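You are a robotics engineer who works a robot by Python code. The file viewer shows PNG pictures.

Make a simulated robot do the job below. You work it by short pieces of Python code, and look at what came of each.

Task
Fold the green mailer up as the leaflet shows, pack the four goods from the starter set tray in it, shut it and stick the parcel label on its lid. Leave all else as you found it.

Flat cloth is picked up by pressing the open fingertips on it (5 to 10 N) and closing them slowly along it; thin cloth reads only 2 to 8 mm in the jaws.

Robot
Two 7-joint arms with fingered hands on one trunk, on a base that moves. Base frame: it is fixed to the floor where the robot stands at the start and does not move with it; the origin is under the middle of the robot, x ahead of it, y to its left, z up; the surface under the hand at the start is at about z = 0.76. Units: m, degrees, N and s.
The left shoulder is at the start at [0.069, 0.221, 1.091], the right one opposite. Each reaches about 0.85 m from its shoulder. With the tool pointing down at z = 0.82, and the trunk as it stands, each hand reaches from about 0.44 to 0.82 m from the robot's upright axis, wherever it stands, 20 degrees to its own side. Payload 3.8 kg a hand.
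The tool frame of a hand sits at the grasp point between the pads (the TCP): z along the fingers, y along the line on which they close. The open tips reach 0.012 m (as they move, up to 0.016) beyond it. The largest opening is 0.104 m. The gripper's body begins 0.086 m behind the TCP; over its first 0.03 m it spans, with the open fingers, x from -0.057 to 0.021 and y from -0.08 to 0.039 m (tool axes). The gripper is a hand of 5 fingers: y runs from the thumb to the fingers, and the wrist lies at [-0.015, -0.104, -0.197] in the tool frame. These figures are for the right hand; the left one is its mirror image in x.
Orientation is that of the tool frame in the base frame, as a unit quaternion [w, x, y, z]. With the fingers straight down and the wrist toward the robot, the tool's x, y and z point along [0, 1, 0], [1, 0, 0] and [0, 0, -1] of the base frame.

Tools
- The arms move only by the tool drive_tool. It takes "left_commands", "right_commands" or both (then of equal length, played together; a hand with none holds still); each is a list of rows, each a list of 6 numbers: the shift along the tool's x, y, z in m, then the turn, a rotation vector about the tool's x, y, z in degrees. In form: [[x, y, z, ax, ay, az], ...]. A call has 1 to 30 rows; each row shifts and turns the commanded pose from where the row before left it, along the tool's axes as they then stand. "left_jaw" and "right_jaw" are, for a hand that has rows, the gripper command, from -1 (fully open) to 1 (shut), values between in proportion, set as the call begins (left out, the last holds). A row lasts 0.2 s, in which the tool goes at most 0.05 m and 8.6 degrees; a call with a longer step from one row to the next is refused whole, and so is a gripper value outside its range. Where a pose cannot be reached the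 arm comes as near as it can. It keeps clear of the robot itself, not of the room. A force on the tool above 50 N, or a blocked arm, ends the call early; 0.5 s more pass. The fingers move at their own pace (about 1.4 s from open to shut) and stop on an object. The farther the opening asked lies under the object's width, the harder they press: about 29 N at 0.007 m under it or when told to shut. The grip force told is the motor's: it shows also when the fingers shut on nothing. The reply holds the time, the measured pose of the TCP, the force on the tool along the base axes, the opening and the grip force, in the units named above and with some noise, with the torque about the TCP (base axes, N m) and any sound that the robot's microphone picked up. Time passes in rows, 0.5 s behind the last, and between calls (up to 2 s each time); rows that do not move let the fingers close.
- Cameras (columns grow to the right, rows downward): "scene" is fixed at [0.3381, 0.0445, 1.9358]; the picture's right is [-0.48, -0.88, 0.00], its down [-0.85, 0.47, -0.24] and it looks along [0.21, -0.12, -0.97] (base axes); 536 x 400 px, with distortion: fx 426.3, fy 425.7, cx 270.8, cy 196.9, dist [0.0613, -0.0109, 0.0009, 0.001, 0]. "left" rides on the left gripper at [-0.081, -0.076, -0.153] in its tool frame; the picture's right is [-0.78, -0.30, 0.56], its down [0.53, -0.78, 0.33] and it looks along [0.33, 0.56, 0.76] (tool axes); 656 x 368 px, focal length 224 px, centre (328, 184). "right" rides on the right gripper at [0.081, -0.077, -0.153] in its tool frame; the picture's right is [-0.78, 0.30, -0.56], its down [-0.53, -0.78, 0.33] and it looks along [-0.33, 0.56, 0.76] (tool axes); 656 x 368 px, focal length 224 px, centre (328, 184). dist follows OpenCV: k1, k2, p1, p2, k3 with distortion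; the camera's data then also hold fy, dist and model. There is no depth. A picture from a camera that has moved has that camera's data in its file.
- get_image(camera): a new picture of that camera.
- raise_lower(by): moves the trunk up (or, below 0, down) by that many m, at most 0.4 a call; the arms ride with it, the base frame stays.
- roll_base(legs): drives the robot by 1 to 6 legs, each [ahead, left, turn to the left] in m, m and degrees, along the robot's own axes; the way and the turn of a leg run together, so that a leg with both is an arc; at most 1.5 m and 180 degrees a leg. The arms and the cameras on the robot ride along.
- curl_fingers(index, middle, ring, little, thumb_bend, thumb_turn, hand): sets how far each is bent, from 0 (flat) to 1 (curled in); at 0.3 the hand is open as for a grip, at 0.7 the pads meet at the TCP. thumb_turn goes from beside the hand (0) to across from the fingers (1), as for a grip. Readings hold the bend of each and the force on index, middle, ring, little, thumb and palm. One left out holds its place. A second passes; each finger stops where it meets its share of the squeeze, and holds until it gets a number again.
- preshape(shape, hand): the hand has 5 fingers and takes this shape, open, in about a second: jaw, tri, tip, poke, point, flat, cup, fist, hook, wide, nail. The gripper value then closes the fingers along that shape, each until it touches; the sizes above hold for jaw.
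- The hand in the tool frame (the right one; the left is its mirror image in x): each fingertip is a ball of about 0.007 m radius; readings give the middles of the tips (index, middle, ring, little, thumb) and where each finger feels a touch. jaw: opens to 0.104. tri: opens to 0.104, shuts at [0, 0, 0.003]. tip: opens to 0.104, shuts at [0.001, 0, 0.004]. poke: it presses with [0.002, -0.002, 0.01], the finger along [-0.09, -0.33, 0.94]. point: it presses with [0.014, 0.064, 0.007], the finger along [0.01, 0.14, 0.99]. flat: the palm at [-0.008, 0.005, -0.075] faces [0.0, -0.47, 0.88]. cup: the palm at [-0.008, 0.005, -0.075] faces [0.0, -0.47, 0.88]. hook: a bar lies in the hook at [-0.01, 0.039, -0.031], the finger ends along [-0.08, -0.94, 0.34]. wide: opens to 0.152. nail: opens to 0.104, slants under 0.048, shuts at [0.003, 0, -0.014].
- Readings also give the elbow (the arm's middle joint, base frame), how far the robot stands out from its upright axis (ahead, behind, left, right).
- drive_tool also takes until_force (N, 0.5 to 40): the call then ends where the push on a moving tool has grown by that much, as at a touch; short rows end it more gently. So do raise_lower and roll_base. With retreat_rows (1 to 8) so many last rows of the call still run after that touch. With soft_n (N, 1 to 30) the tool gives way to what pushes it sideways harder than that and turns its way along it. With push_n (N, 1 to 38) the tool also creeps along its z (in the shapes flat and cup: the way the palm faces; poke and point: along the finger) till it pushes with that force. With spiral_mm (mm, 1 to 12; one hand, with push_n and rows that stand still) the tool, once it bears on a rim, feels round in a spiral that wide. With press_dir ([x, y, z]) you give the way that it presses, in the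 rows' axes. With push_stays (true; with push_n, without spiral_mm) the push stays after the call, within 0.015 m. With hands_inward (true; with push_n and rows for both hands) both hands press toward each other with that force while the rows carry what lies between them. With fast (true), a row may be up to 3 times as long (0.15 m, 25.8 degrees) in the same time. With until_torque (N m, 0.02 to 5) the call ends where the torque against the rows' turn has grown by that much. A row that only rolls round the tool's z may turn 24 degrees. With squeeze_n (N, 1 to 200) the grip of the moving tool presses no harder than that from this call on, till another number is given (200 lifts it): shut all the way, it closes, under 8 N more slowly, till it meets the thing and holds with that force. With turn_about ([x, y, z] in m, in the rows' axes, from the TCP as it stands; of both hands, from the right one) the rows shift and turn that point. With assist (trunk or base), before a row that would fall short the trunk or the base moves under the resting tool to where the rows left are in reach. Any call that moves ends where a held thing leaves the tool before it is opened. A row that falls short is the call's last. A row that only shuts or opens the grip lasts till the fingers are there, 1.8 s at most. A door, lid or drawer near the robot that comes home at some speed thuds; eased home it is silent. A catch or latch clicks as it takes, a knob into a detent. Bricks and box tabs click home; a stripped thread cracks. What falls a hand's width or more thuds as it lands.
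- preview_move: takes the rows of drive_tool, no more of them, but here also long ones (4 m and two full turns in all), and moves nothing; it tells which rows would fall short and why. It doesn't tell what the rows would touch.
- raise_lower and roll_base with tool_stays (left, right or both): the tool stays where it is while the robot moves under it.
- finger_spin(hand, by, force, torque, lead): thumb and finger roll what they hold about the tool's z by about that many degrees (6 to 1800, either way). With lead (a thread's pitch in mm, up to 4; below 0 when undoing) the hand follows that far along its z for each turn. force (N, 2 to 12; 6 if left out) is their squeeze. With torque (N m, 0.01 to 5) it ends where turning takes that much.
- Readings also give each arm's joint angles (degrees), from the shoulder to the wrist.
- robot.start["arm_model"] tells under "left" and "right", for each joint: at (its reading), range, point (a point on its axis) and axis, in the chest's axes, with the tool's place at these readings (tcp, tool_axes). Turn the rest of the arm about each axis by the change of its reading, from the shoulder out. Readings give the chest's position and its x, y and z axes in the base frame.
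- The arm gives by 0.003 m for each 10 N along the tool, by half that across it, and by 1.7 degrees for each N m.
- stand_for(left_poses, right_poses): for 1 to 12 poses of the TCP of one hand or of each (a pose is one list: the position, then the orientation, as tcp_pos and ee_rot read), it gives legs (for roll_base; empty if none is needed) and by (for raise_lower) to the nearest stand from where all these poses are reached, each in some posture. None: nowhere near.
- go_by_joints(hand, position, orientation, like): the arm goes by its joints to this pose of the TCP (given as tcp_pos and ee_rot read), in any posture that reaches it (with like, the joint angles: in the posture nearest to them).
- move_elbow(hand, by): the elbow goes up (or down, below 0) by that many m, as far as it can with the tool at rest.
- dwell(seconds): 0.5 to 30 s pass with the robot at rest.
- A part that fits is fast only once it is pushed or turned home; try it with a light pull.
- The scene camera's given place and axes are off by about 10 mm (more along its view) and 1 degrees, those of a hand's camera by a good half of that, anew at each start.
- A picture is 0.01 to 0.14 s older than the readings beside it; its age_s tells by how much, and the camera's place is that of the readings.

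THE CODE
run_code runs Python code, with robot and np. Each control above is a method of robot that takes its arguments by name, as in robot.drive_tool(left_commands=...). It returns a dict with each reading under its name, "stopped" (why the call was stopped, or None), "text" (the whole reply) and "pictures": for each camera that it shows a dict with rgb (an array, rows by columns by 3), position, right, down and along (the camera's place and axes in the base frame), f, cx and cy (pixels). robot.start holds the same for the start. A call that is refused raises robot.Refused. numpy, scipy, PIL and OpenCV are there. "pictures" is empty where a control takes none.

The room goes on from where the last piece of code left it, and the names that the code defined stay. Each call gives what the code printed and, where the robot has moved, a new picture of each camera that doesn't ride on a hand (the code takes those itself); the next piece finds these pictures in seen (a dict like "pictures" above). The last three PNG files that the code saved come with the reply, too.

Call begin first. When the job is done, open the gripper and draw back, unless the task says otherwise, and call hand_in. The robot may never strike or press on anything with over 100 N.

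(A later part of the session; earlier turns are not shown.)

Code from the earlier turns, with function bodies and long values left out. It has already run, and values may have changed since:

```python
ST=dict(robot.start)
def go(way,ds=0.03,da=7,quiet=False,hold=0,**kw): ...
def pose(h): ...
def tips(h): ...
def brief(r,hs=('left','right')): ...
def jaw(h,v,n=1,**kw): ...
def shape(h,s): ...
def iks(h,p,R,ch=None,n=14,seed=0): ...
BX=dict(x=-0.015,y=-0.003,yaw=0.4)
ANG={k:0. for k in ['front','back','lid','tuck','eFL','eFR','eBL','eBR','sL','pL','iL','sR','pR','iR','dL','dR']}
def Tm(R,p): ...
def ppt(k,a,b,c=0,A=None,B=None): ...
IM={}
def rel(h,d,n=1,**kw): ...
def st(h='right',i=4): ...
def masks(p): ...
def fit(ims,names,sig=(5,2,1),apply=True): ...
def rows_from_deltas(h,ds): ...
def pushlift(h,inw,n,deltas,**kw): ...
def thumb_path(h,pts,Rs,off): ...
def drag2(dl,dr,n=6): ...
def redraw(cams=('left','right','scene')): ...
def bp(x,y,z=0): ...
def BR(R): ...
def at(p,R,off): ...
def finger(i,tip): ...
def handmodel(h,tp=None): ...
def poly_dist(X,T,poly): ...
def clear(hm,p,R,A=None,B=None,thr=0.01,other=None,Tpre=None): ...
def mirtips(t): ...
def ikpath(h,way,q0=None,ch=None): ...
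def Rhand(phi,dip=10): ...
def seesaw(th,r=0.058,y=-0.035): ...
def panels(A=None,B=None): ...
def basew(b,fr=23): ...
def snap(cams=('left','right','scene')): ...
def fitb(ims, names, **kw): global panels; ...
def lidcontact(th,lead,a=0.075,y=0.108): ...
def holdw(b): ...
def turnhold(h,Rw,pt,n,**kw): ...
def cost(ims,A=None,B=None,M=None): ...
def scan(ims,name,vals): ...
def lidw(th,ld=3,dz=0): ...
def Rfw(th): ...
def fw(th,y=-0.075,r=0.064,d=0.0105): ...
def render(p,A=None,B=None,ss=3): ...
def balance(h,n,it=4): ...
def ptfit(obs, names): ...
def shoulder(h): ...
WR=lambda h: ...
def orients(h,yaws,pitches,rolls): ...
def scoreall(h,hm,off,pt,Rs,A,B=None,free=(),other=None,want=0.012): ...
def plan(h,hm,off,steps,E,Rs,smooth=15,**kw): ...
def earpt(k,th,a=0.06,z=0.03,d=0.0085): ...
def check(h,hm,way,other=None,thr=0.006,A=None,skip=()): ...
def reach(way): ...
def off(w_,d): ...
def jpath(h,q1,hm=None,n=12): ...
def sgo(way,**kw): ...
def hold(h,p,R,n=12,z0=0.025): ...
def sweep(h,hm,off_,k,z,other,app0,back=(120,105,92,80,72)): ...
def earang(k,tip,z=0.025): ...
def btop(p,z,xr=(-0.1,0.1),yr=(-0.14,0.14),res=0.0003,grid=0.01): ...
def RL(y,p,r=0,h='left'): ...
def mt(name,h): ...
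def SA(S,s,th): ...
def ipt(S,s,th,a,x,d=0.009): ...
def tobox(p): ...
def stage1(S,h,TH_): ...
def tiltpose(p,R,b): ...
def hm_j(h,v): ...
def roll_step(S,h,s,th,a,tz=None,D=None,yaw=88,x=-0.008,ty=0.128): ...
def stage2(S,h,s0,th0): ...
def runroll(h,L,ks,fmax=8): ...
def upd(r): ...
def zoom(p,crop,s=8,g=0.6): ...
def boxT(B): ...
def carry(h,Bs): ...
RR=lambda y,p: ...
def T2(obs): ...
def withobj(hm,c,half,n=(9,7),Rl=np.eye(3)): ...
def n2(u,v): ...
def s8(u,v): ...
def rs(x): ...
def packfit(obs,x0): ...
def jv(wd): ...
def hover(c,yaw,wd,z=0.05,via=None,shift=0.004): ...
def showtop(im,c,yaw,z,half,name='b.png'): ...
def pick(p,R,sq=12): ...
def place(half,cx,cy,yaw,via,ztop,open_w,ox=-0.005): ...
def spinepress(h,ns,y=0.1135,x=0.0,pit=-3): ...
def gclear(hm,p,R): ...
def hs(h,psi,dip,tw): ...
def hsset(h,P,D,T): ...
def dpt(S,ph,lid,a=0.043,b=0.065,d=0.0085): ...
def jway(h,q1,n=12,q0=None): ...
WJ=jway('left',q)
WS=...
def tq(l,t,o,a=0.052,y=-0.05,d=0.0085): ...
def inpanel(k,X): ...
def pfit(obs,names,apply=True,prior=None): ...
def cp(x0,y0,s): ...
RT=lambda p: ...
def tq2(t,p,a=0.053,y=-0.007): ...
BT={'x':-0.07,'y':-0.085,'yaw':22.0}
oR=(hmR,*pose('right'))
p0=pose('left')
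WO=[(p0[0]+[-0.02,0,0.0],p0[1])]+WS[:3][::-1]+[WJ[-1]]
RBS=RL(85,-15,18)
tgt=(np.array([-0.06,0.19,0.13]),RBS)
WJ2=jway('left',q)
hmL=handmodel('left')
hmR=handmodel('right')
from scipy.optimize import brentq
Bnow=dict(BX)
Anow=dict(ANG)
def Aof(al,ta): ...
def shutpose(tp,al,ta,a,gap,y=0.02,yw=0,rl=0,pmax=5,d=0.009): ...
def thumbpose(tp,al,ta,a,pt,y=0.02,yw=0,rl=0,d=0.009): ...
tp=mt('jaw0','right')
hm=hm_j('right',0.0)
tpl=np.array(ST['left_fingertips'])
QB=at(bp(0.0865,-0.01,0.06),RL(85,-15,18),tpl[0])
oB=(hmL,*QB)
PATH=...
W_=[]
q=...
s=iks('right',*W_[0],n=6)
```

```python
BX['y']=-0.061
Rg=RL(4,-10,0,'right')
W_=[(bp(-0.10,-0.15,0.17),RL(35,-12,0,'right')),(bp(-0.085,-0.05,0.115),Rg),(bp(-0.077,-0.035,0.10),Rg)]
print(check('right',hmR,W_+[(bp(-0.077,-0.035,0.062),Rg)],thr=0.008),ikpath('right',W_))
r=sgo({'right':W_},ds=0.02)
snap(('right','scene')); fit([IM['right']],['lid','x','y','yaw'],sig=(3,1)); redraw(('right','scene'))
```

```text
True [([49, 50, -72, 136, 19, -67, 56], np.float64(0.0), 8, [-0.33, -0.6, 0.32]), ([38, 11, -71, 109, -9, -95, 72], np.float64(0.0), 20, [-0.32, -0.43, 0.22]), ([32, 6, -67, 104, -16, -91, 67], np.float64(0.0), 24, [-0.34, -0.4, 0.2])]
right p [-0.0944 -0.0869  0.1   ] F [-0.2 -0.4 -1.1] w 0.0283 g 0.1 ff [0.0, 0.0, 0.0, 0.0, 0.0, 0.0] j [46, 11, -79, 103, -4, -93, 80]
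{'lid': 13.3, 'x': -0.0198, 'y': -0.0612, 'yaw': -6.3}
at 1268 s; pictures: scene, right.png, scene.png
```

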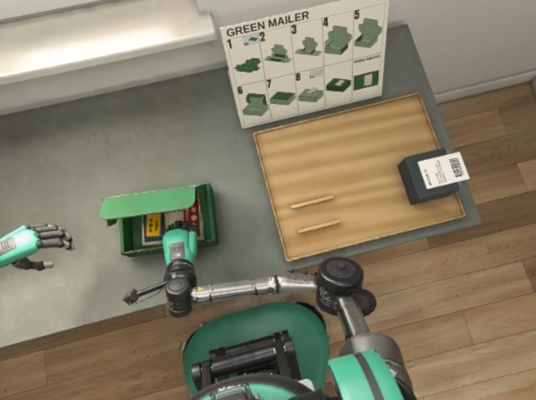

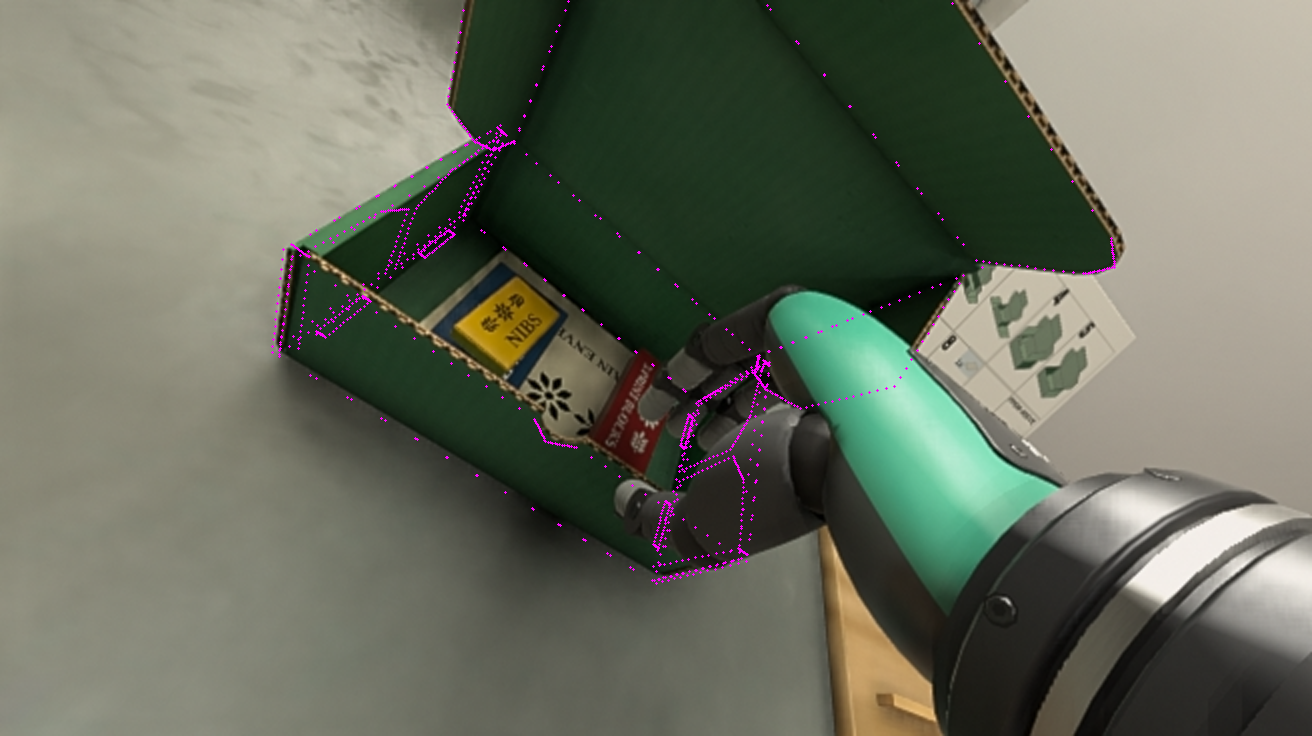

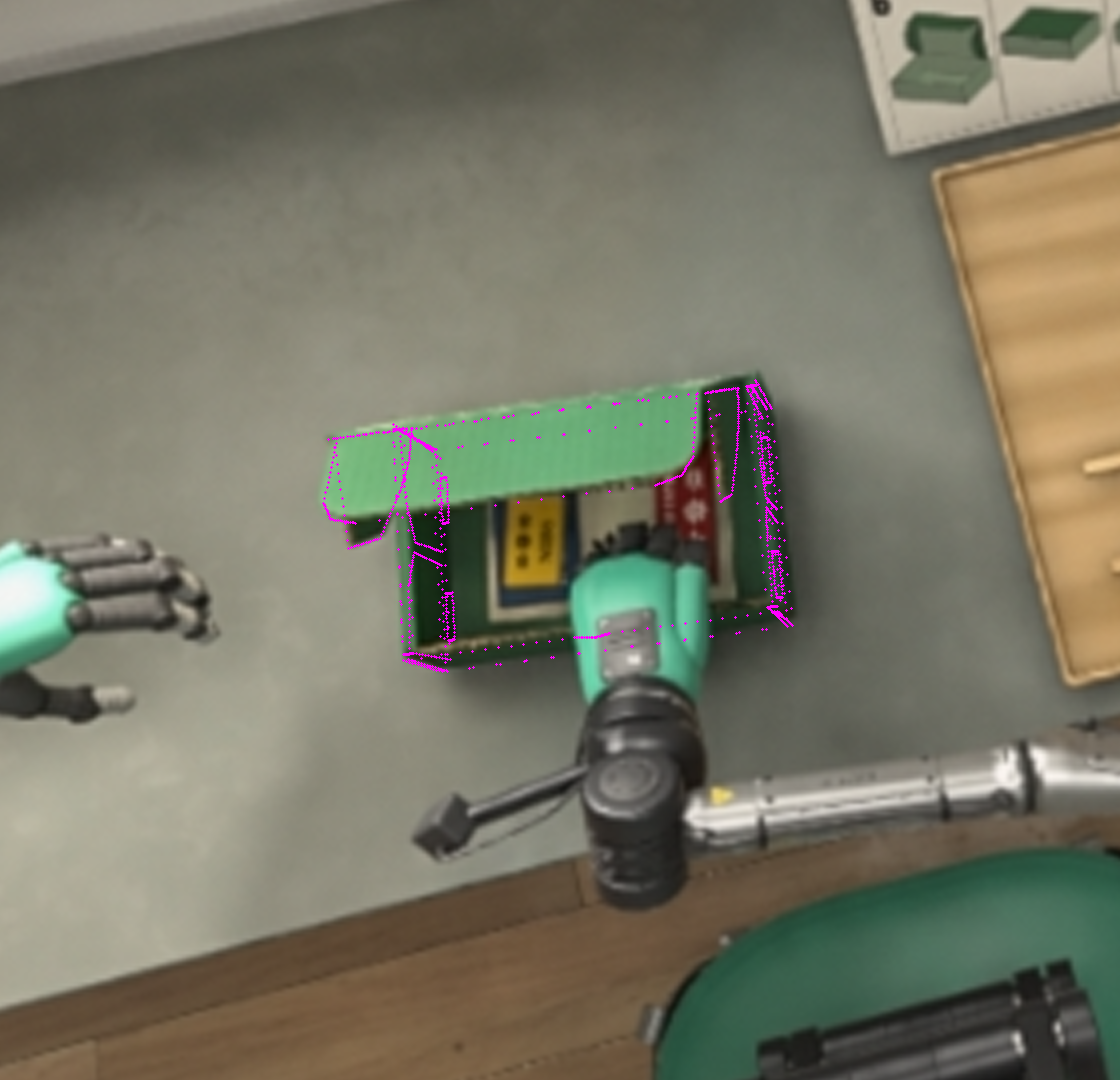

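```python
BX['x']=-0.018
r=sgo({'right':[(bp(-0.076,-0.035,0.062),RL(2,-8,0,'right'))]},ds=0.008)
r=jaw('right',1.0,squeeze_n=8); brief(r,['right'])
snap(('right',)); fit([IM['right']],['lid','x','y','yaw'],sig=(3,1))
B0_=dict(BX)
Bs=[{k:B0_[k]+(BT[k]-B0_[k])*t for k in BT} for t in np.linspace(0,1,7)[1:]]
W_=carry('right',Bs); print(ikpath('right',W_))
r=sgo({'right':W_},ds=0.006,da=2.5,hold=2)
BX.update(BT)
r=jaw('right',jv(0.028),squeeze_n=200)
r=rel('right',[0,0,0.04],4)
snap(); fit([IM['left'],IM['right']],['lid','x','y','yaw'],sig=(5,3,1)); redraw()
```

```text
right p [-0.0976 -0.0888  0.062 ] F [ 0.4  0.  -0.4] w 0.0283 g 0.1 ff [0.1, 0.0, 0.0, 0.1, 0.1, 0.0] j [44, 10, -80, 98, -4, -90, 84]
right p [-0.0977 -0.0885  0.062 ] F [0.7 0.1 0.2] w 0.0022 g 8.0 ff [2.2, 0.9, 1.7, 1.7, 6.4, 0.0] j [44, 10, -80, 98, -4, -90, 84]
{'lid': 13.9, 'x': -0.0208, 'y': -0.0608, 'yaw': -6.5}
[([37, 13, -74, 103, -9, -86, 74], np.float64(0.0), 29, [-0.32, -0.43, 0.22]), ([31, 16, -69, 107, -10, -82, 67], np.float64(0.0), 33, [-0.35, -0.45, 0.21]), ([27, 18, -66, 110, -10, -78, 60], np.float64(0.0), 34, [-0.36, -0.46, 0.2]), ([25, 21, -63, 113, -7, -74, 55], np.float64(0.0), 31, [-0.37, -0.47, 0.2]), ([24, 24, -62, 115, -4, -70, 50], np.float64(0.0), 29, [-0.38, -0.49, 0.2]), ([23, 28, -61, 117, 0, -67, 45], np.float64(0.0), 27, [-0.38, -0.51, 0.21])]
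right p [-0.1249 -0.1452  0.0616] F [0.5 0.9 0.2] w 0.0003 g 8.0 ff [6.2, 0.7, 0.1, 0.0, 6.5, 0.0] j [47, 34, -84, 117, 5, -66, 66]
{'lid': 13.6, 'x': -0.0543, 'y': -0.0976, 'yaw': 10.2}
at 1277 s; pictures: scene, left.png, right.png, scene.png
```

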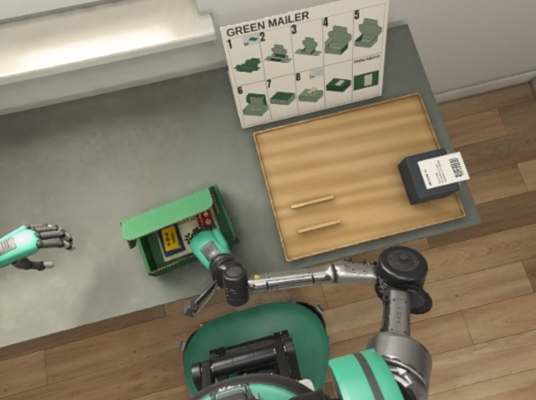

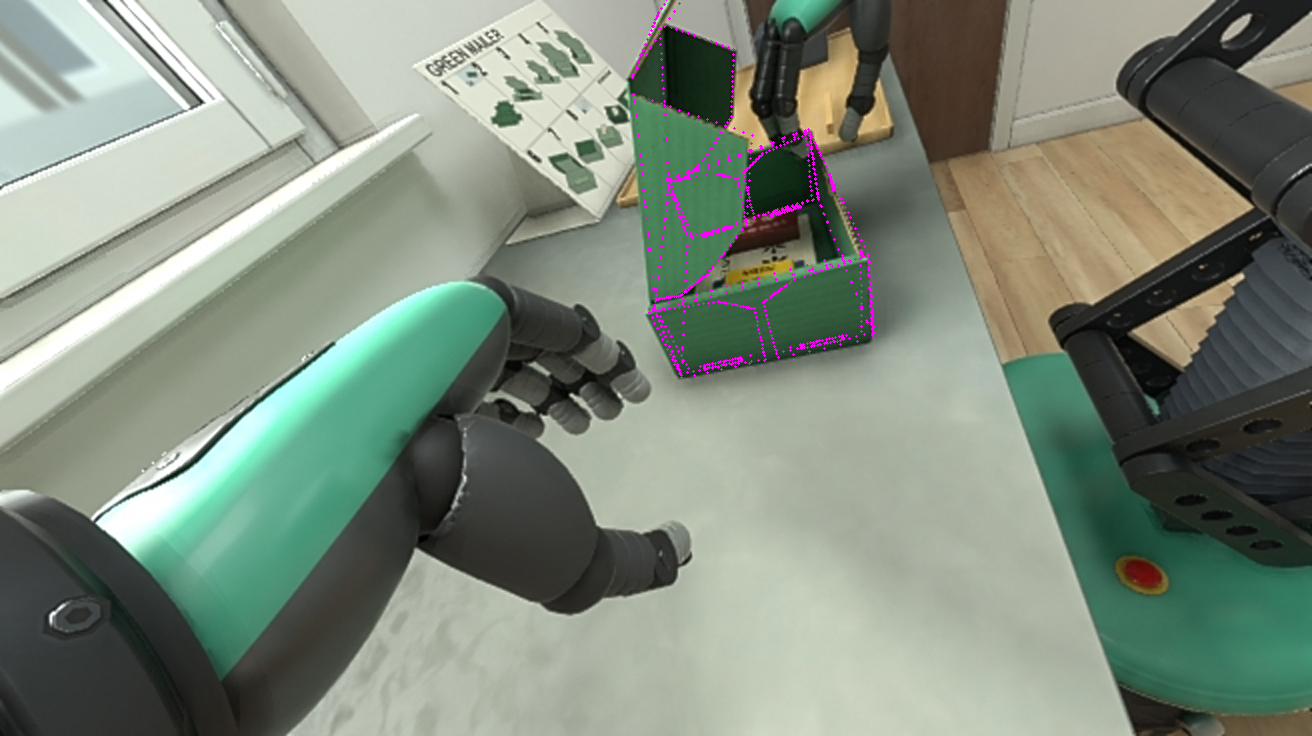

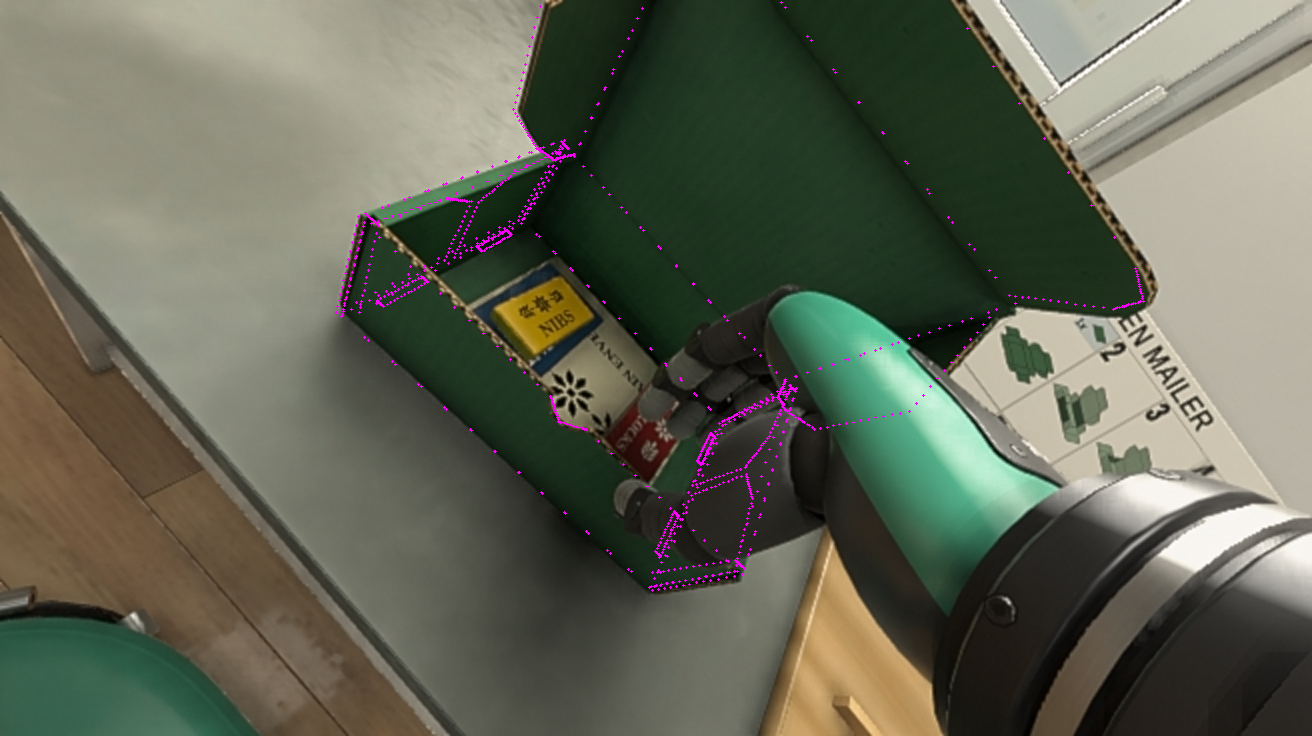

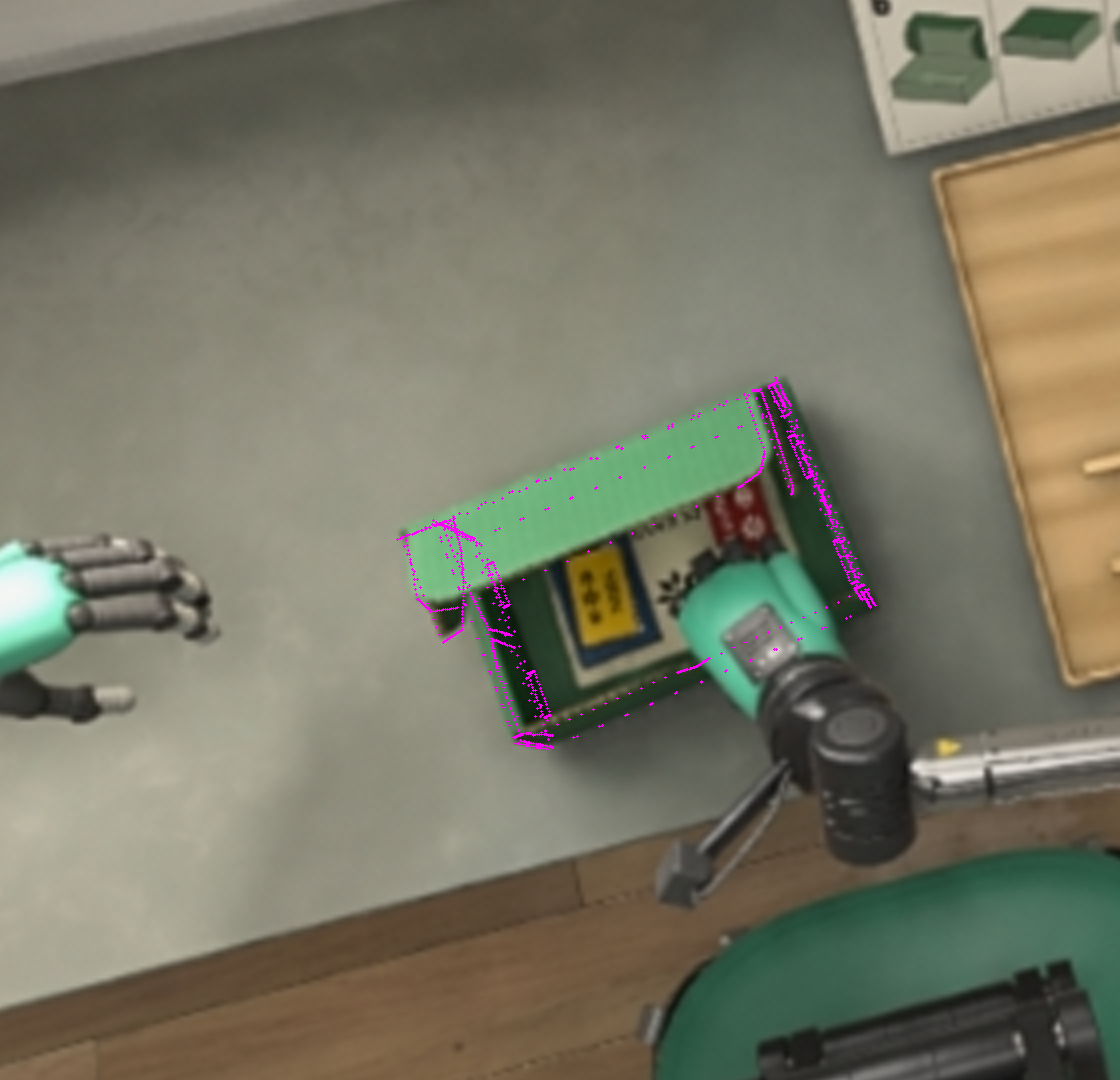

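```python
Rg=RL(2,-8,0,'right')
W_=[(bp(-0.076,0.062,0.10),Rg),(bp(-0.076,0.062,0.062),Rg)]
print(check('right',hmR,W_,thr=0.008),ikpath('right',W_))
r=sgo({'right':W_[:1]},ds=0.015); r=sgo({'right':W_[1:]},ds=0.008)
r=jaw('right',1.0,squeeze_n=12); brief(r,['right'])
B0_=dict(BX); BT2={**BT,'yaw':24.0,'y':-0.08}
Bs=[{k:B0_[k]+(BT2[k]-B0_[k])*t for k in BT} for t in np.linspace(0,1,5)[1:]]
W_=carry('right',Bs); print(ikpath('right',W_))
r=sgo({'right':W_},ds=0.005,da=2,hold=2)
BX.update(BT2)
r=jaw('right',jv(0.028),squeeze_n=200)
r=rel('right',[0,0,0.04],4)
snap(); fit([IM['left'],IM['right']],['lid','x','y','yaw'],sig=(5,3,1)); redraw()
```

```text
True [([42, 10, -79, 107, -3, -88, 70], np.float64(0.0), 27, [-0.3, -0.42, 0.23]), ([34, 9, -76, 103, -10, -82, 67], np.float64(0.0), 32, [-0.34, -0.41, 0.21])]
right p [-0.1391 -0.0498  0.0997] F [0.3 0.1 0.4] w 0.0266 g 0.1 ff [0.0, 0.0, 0.0, 0.0, 0.0, 0.0] j [48, 11, -83, 107, 2, -88, 75]
right p [-0.1396 -0.0504  0.0623] F [-0.5 -0.  -0.4] w 0.0266 g 0.0 ff [0.0, 0.0, 0.0, 0.0, 0.0, 0.0] j [46, 11, -86, 103, -1, -84, 78]
right p [-0.1398 -0.0503  0.0622] F [ 0.4 -1.   0. ] w 0.0022 g 12.0 ff [2.3, 2.2, 1.7, 0.9, 6.6, 0.0] j [46, 11, -86, 103, -1, -83, 77]
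[([38, 12, -80, 105, -6, -81, 68], np.float64(0.0), 34, [-0.32, -0.43, 0.22]), ([33, 13, -76, 107, -8, -78, 61], np.float64(0.0), 36, [-0.34, -0.43, 0.21]), ([29, 13, -73, 109, -8, -76, 56], np.float64(0.0), 35, [-0.36, -0.43, 0.2]), ([27, 14, -71, 110, -7, -73, 51], np.float64(0.0), 34, [-0.37, -0.44, 0.2])]
right p [-0.1646 -0.056   0.0629] F [-0.4 -0.6 -0.1] w 0.0005 g 11.1 ff [6.5, 2.5, 0.1, 0.0, 9.0, 0.1] j [48, 18, -89, 110, 2, -74, 70]
{'lid': 13.2, 'x': -0.0766, 'y': -0.0963, 'yaw': 12.8}
at 1287 s; pictures: scene, left.png, right.png, scene.png
```

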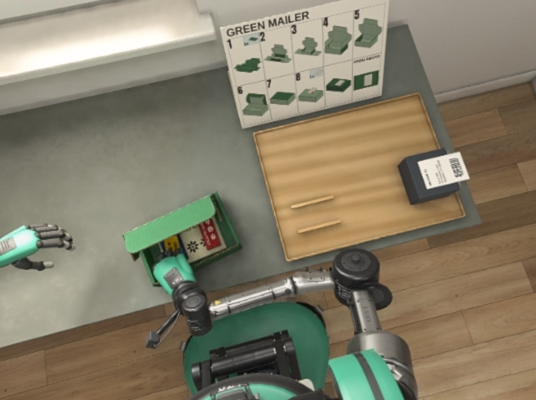

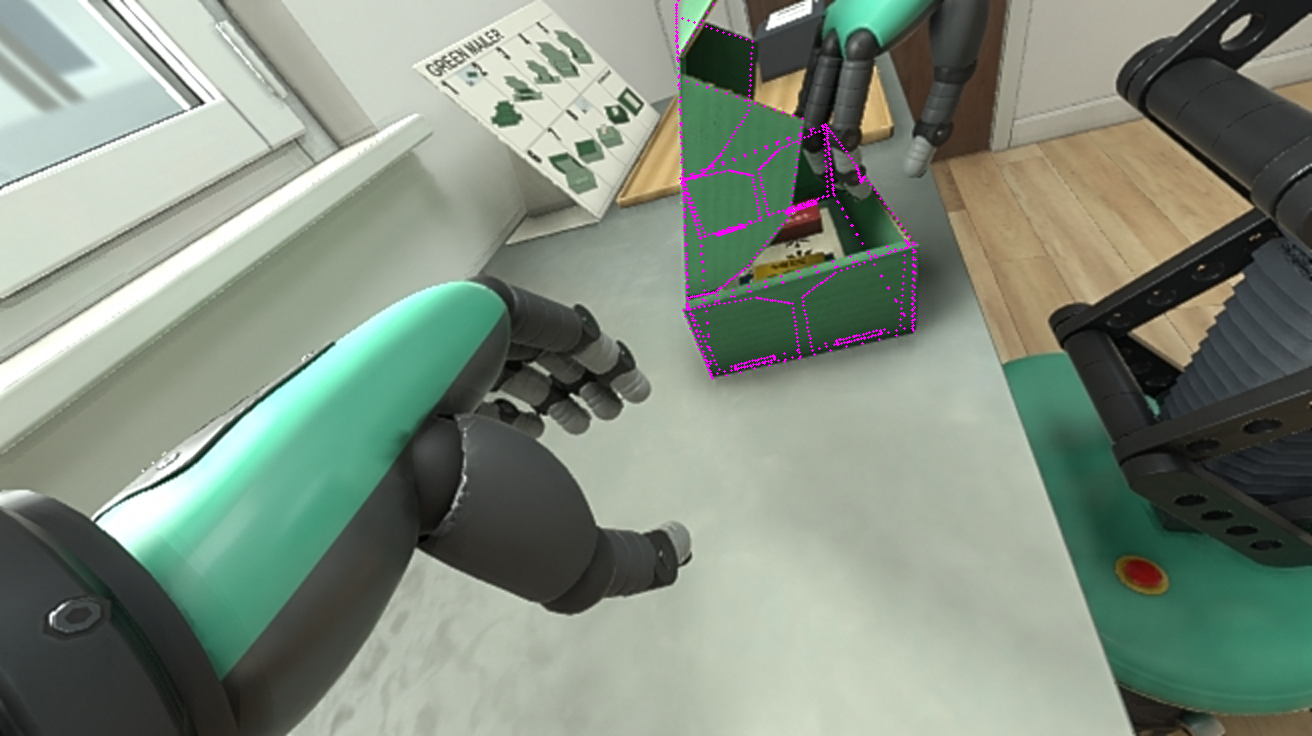

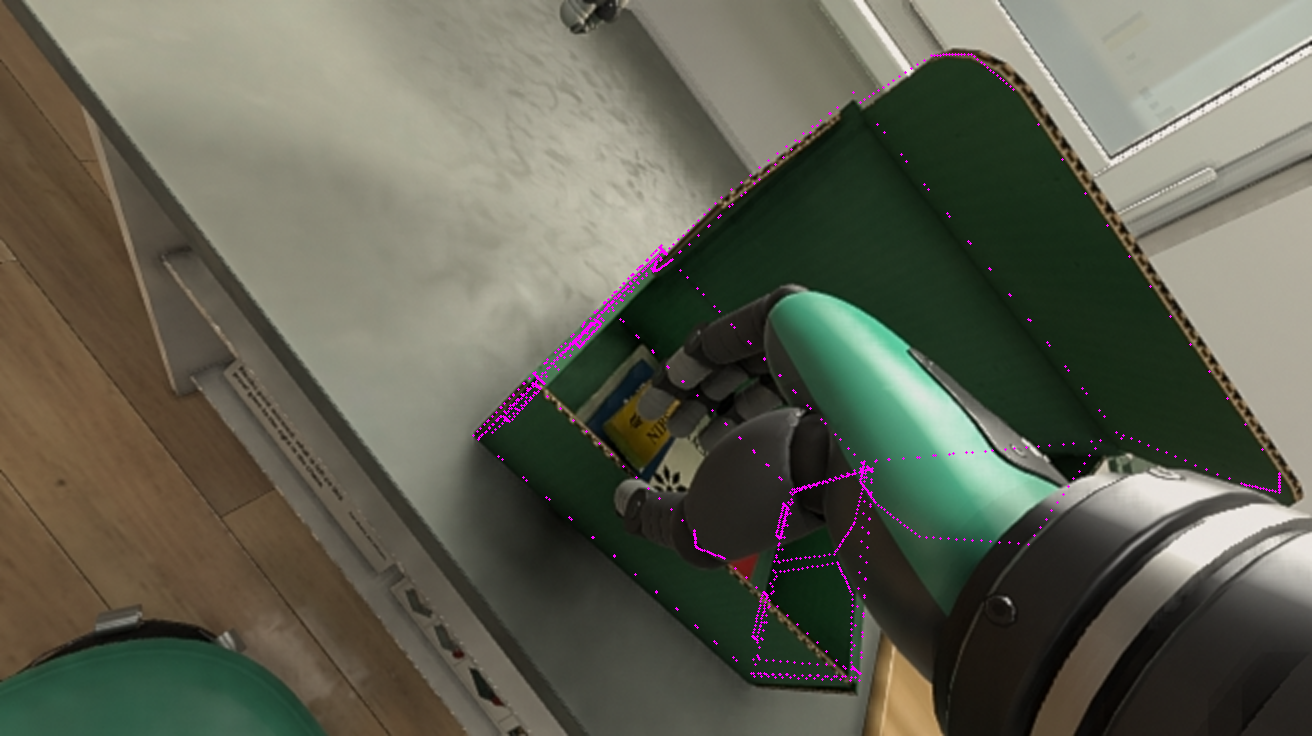

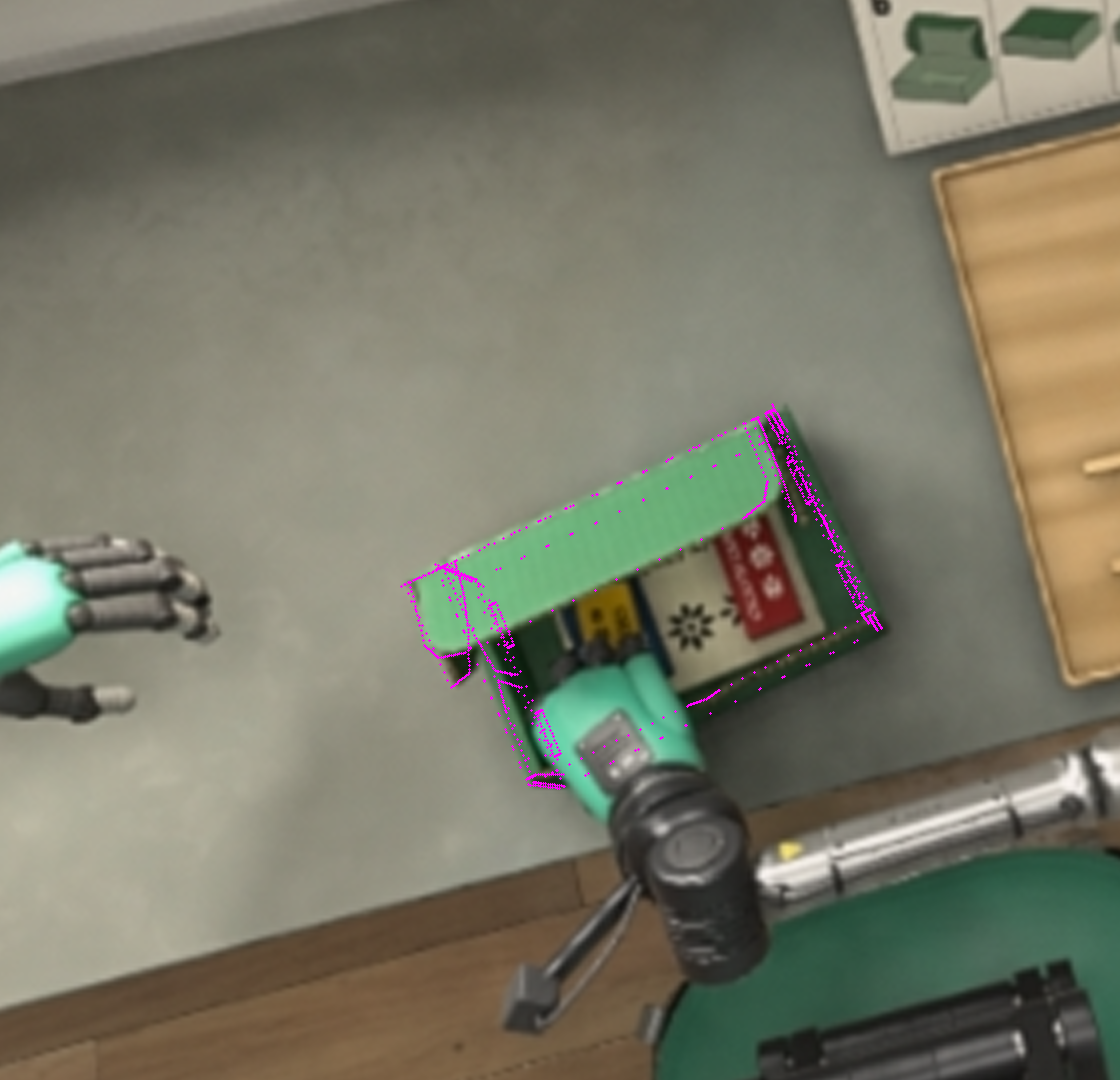

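```python
hmL=handmodel('left'); tpl=np.array(ST['left_fingertips'])
for o in ((85,-15,18),(85,-10,15),(84,-5,15)):
    QB=at(bp(0.0865,-0.01,0.06),RL(*o),tpl[0]); print(o,clear(hmL,*QB,A={'back':90},thr=0.01),tobox(QB[0]+QB[1]@tpl[4]),ikpath('left',[QB]))
W_=[thumbpose(tp,al,ta,a_,min(shutpose(tp,al,ta,a_,0),-5)) for al,ta,a_ in PATH]
print(ikpath('right',W_,q0=[83,15,-81,105,43,-81,67]))
```

```text
(85, -15, 18) [(1, 'back', 'thumbtip'), (2, 'back', 'indextip'), (3, 'back', 'thumb'), (6, 'back', 'index'), (6, 'lid', 'index'), (6, 'lid', 'indextip'), (7, 'lid', 'thumb')] [0.0864 0.0555 0.0418] [([67, 33, -88, 52, -39, 61, 102], np.float64(0.0), 50, [-0.26, 0.18, 0.34])]
(85, -10, 15) [(0, 'back', 'thumbtip'), (2, 'back', 'indextip'), (3, 'back', 'thumb'), (4, 'lid', 'thumb'), (5, 'back', 'index'), (5, 'lid', 'index'), (5, 'lid', 'indextip'), (6, 'lid', 'cam'), (7, 'dL', 'cam'), (9, 'lid', 'thumbtip')] [0.0863 0.0568 0.0479] [([69, 36, -90, 59, -45, 56, 108], np.float64(0.0), 57, [-0.26, 0.2, 0.35])]
(84, -5, 15) [(-5, 'lid', 'cam'), (-3, 'tuck', 'cam'), (-1, 'back', 'thumbtip'), (1, 'back', 'thumb'), (1, 'dL', 'cam'), (2, 'back', 'indextip'), (2, 'lid', 'thumb'), (4, 'lid', 'thumbtip'), (5, 'back', 'index'), (5, 'lid', 'index'), (5, 'lid', 'indextip'), (7, 'lid', 'rod'), (9, 'dL', 'rod')] [0.085  0.0576 0.0537] [([72, 36, -92, 61, -50, 55, 116], np.float64(0.0), 55, [-0.25, 0.19, 0.36])]
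[([91, 16, -89, 107, 46, -83, 81], np.float64(0.0), 32, [-0.2, -0.44, 0.44]), ([92, 16, -92, 110, 45, -83, 85], np.float64(0.0), 32, [-0.2, -0.45, 0.45]), ([90, 17, -94, 112, 42, -83, 87], np.float64(0.0), 32, [-0.2, -0.45, 0.43]), ([85, 17, -94, 113, 37, -84, 88], np.float64(0.0), 31, [-0.2, -0.45, 0.41]), ([77, 18, -94, 115, 28, -85, 87], np.float64(0.0), 29, [-0.21, -0.45, 0.38]), ([66, 19, -91, 116, 13, -87, 85], np.float64(0.0), 28, [-0.24, -0.46, 0.32]), ([50, 20, -85, 117, -7, -86, 77], np.float64(0.0), 27, [-0.28, -0.46, 0.26]), ([31, 19, -77, 117, -27, -79, 69], np.float64(0.0), 27, [-0.35, -0.46, 0.21]), ([18, 18, -71, 115, -42, -69, 68], np.float64(0.0), 29, [-0.41, -0.46, 0.18])]
at 1287 s; pictures: none, as the robot has not moved
```

```python
BX['y']=-0.098
RBS=RL(85,-16,18)
WL=[at(bp(0.11,0.13,0.085),RBS,tpl[0]),at(bp(0.10,0.03,0.062),RBS,tpl[0]),at(bp(0.097,-0.01,0.06),RBS,tpl[0])]
okL=check('left',hmL,WL,thr=0.008); print(okL,ikpath('left',WL))
r=rel('right',[0,0,0.02],2); r=jaw('right',0.0); hmR=handmodel('right'); tp=np.array(ST['right_fingertips']); print(tp)
Q0=thumbpose(tp,90-ANG['lid']-(ANG['back']-90),ANG['tuck'],0.056,-3)
WU=[(bp(-0.10,0.03,0.19),RL(8,-8,0,'right')),(bp(-0.095,0.02,0.30),RL(8,-5,0,'right')),off(Q0,[0,0,0.035])]
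okR=check('right',hmR,WU,thr=0.01); print(okR,ikpath('right',WU),reach({'right':WU}),reach({'left':WL}))
```

```text
True [([68, 42, -85, 42, -35, 77, 92], np.float64(0.0), 38, [-0.28, 0.22, 0.36]), ([64, 34, -81, 46, -42, 67, 98], np.float64(0.0), 44, [-0.26, 0.19, 0.33]), ([64, 30, -79, 46, -45, 65, 101], np.float64(0.0), 44, [-0.26, 0.17, 0.33])]
[[ 0.0057  0.0335  0.0038]
 [-0.0105  0.033   0.0041]
 [-0.0284  0.0329  0.0001]
 [-0.0423  0.0364 -0.0125]
 [ 0.0001 -0.034   0.0032]]
True [([59, 21, -83, 129, 15, -95, 73], np.float64(0.0), 15, [-0.25, -0.47, 0.3]), ([98, 22, -87, 130, 54, -89, 88], np.float64(0.0), 14, [-0.21, -0.48, 0.48]), ([101, 15, -91, 105, 57, -80, 80], np.float64(0.0), 35, [-0.2, -0.44, 0.49])] True True
at 1290 s; pictures: scene
```

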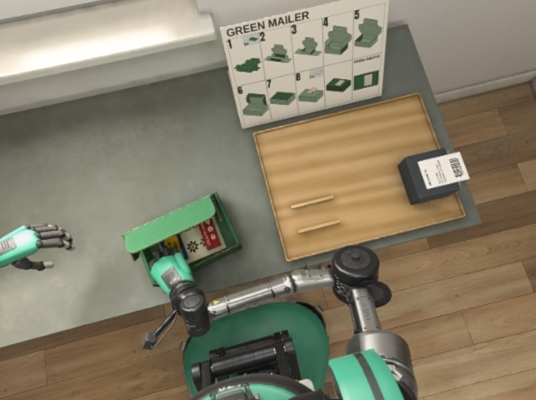

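```python
r=go({'left':WL},ds=0.015); r=go({'right':WU},ds=0.02)
snap(); redraw()
```

```text
left p [ 0.0146 -0.0533  0.0514] F [0.4 0.  0. ] w 0.0523 g 0.0 ff [0.0, 0.0, 0.0, 0.0, 0.0, 0.0] j [72, 30, -100, 46, -26, 61, 95]
right p [-0.0591 -0.0746  0.2968] F [-0.3  0.1 -0.3] w 0.0505 g 0.1 ff [0.1, 0.0, 0.0, 0.1, 0.0, 0.1] j [76, 11, -69, 104, 37, -97, 66]
at 1298 s; pictures: scene, left.png, right.png, scene.png
```

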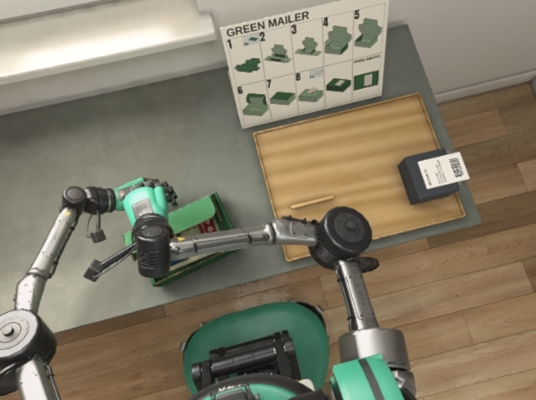

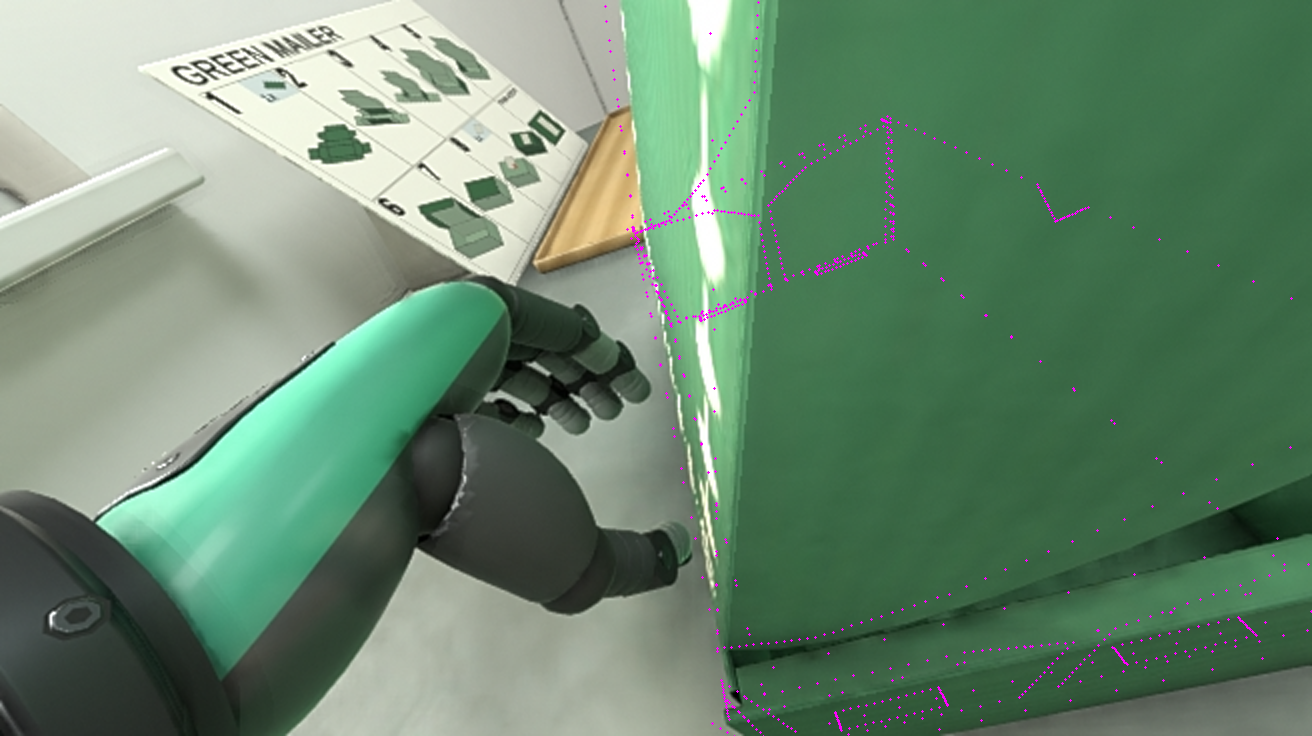

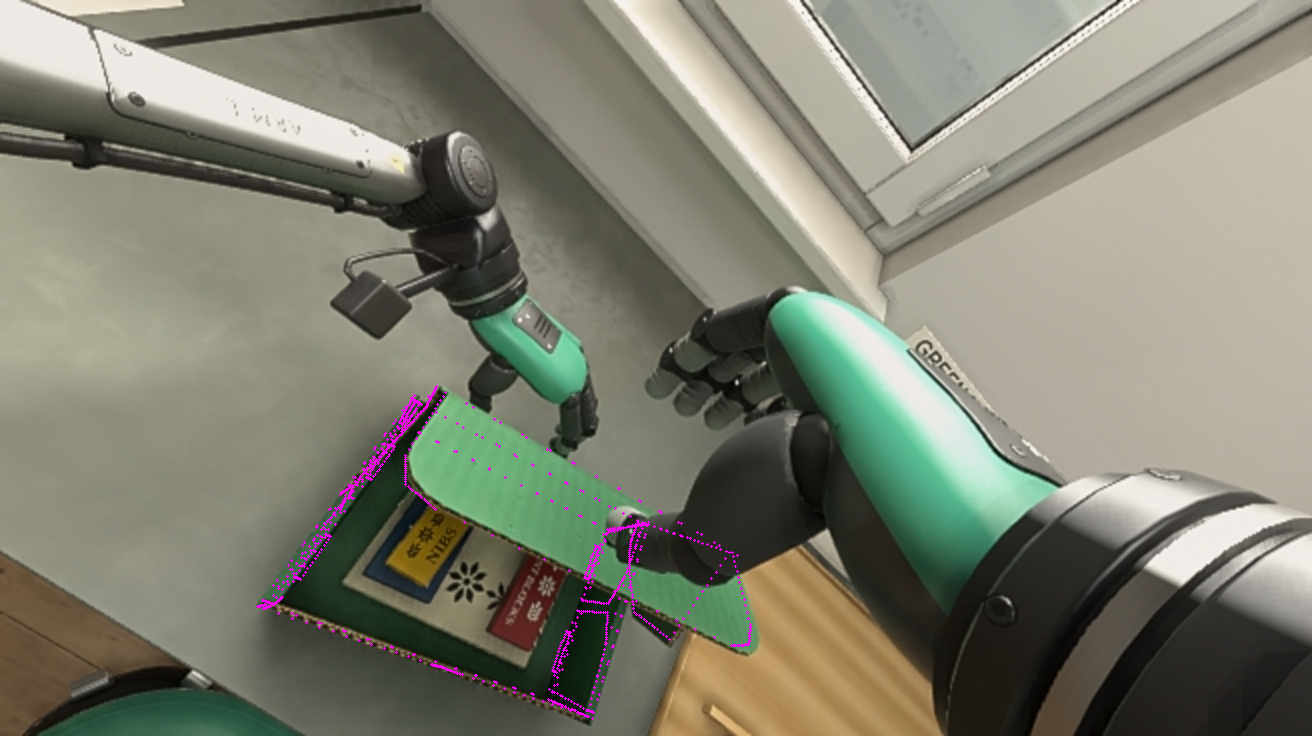

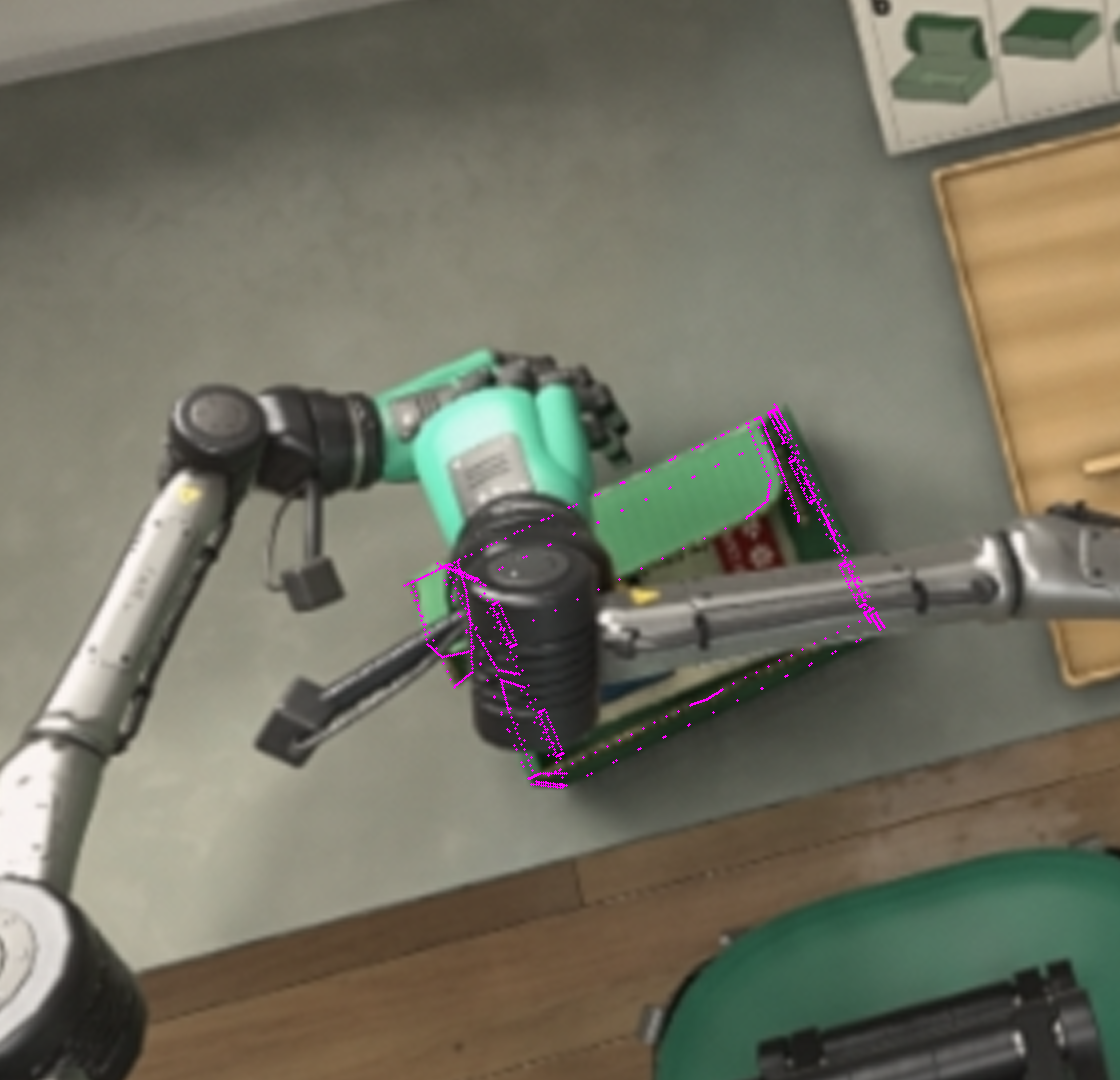

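```python
for i in range(5):
    r=rel('left',BR(np.eye(3))@[-0.003,0,0],2); print(tobox(tips('left')[0]).round(4),tobox(tips('left')[4]).round(4),ST['left_finger forces'])
    if ST['left_finger forces'][0]>0.35 and ST['left_finger forces'][4]>0.25: break
snap(); fit([IM['right']],['lid','tuck','x','y','yaw'],sig=(3,1)); redraw(('left','right'))
print(tobox(tips('left')[0]).round(4),tobox(tips('left')[4]).round(4))
```

```text
[ 0.0935 -0.011   0.0584] [0.0937 0.0541 0.0392] [0.1, 0.0, 0.1, 0.0, 0.0, 0.0]
[ 0.0897 -0.0098  0.0589] [0.0899 0.0554 0.0399] [0.0, 0.0, 0.0, 0.0, 0.1, 0.1]
[ 0.0874 -0.01    0.0583] [0.0875 0.0552 0.0391] [0.0, 0.0, 0.1, 0.0, 0.0, 0.0]
[ 0.0823 -0.0096  0.0588] [0.0826 0.0555 0.0396] [0.1, 0.0, 0.0, 0.0, 0.3, 0.1]
[ 0.0815 -0.0083  0.0571] [0.0818 0.0569 0.038 ] [0.0, 0.1, 0.0, 0.0, 0.7, 0.0]
{'lid': 13.6, 'tuck': 40.6, 'x': -0.0781, 'y': -0.0993, 'yaw': 11.7}
[ 0.0834 -0.0058  0.0571] [0.0825 0.0594 0.038 ]
at 1301 s; pictures: scene, left.png, right.png
```

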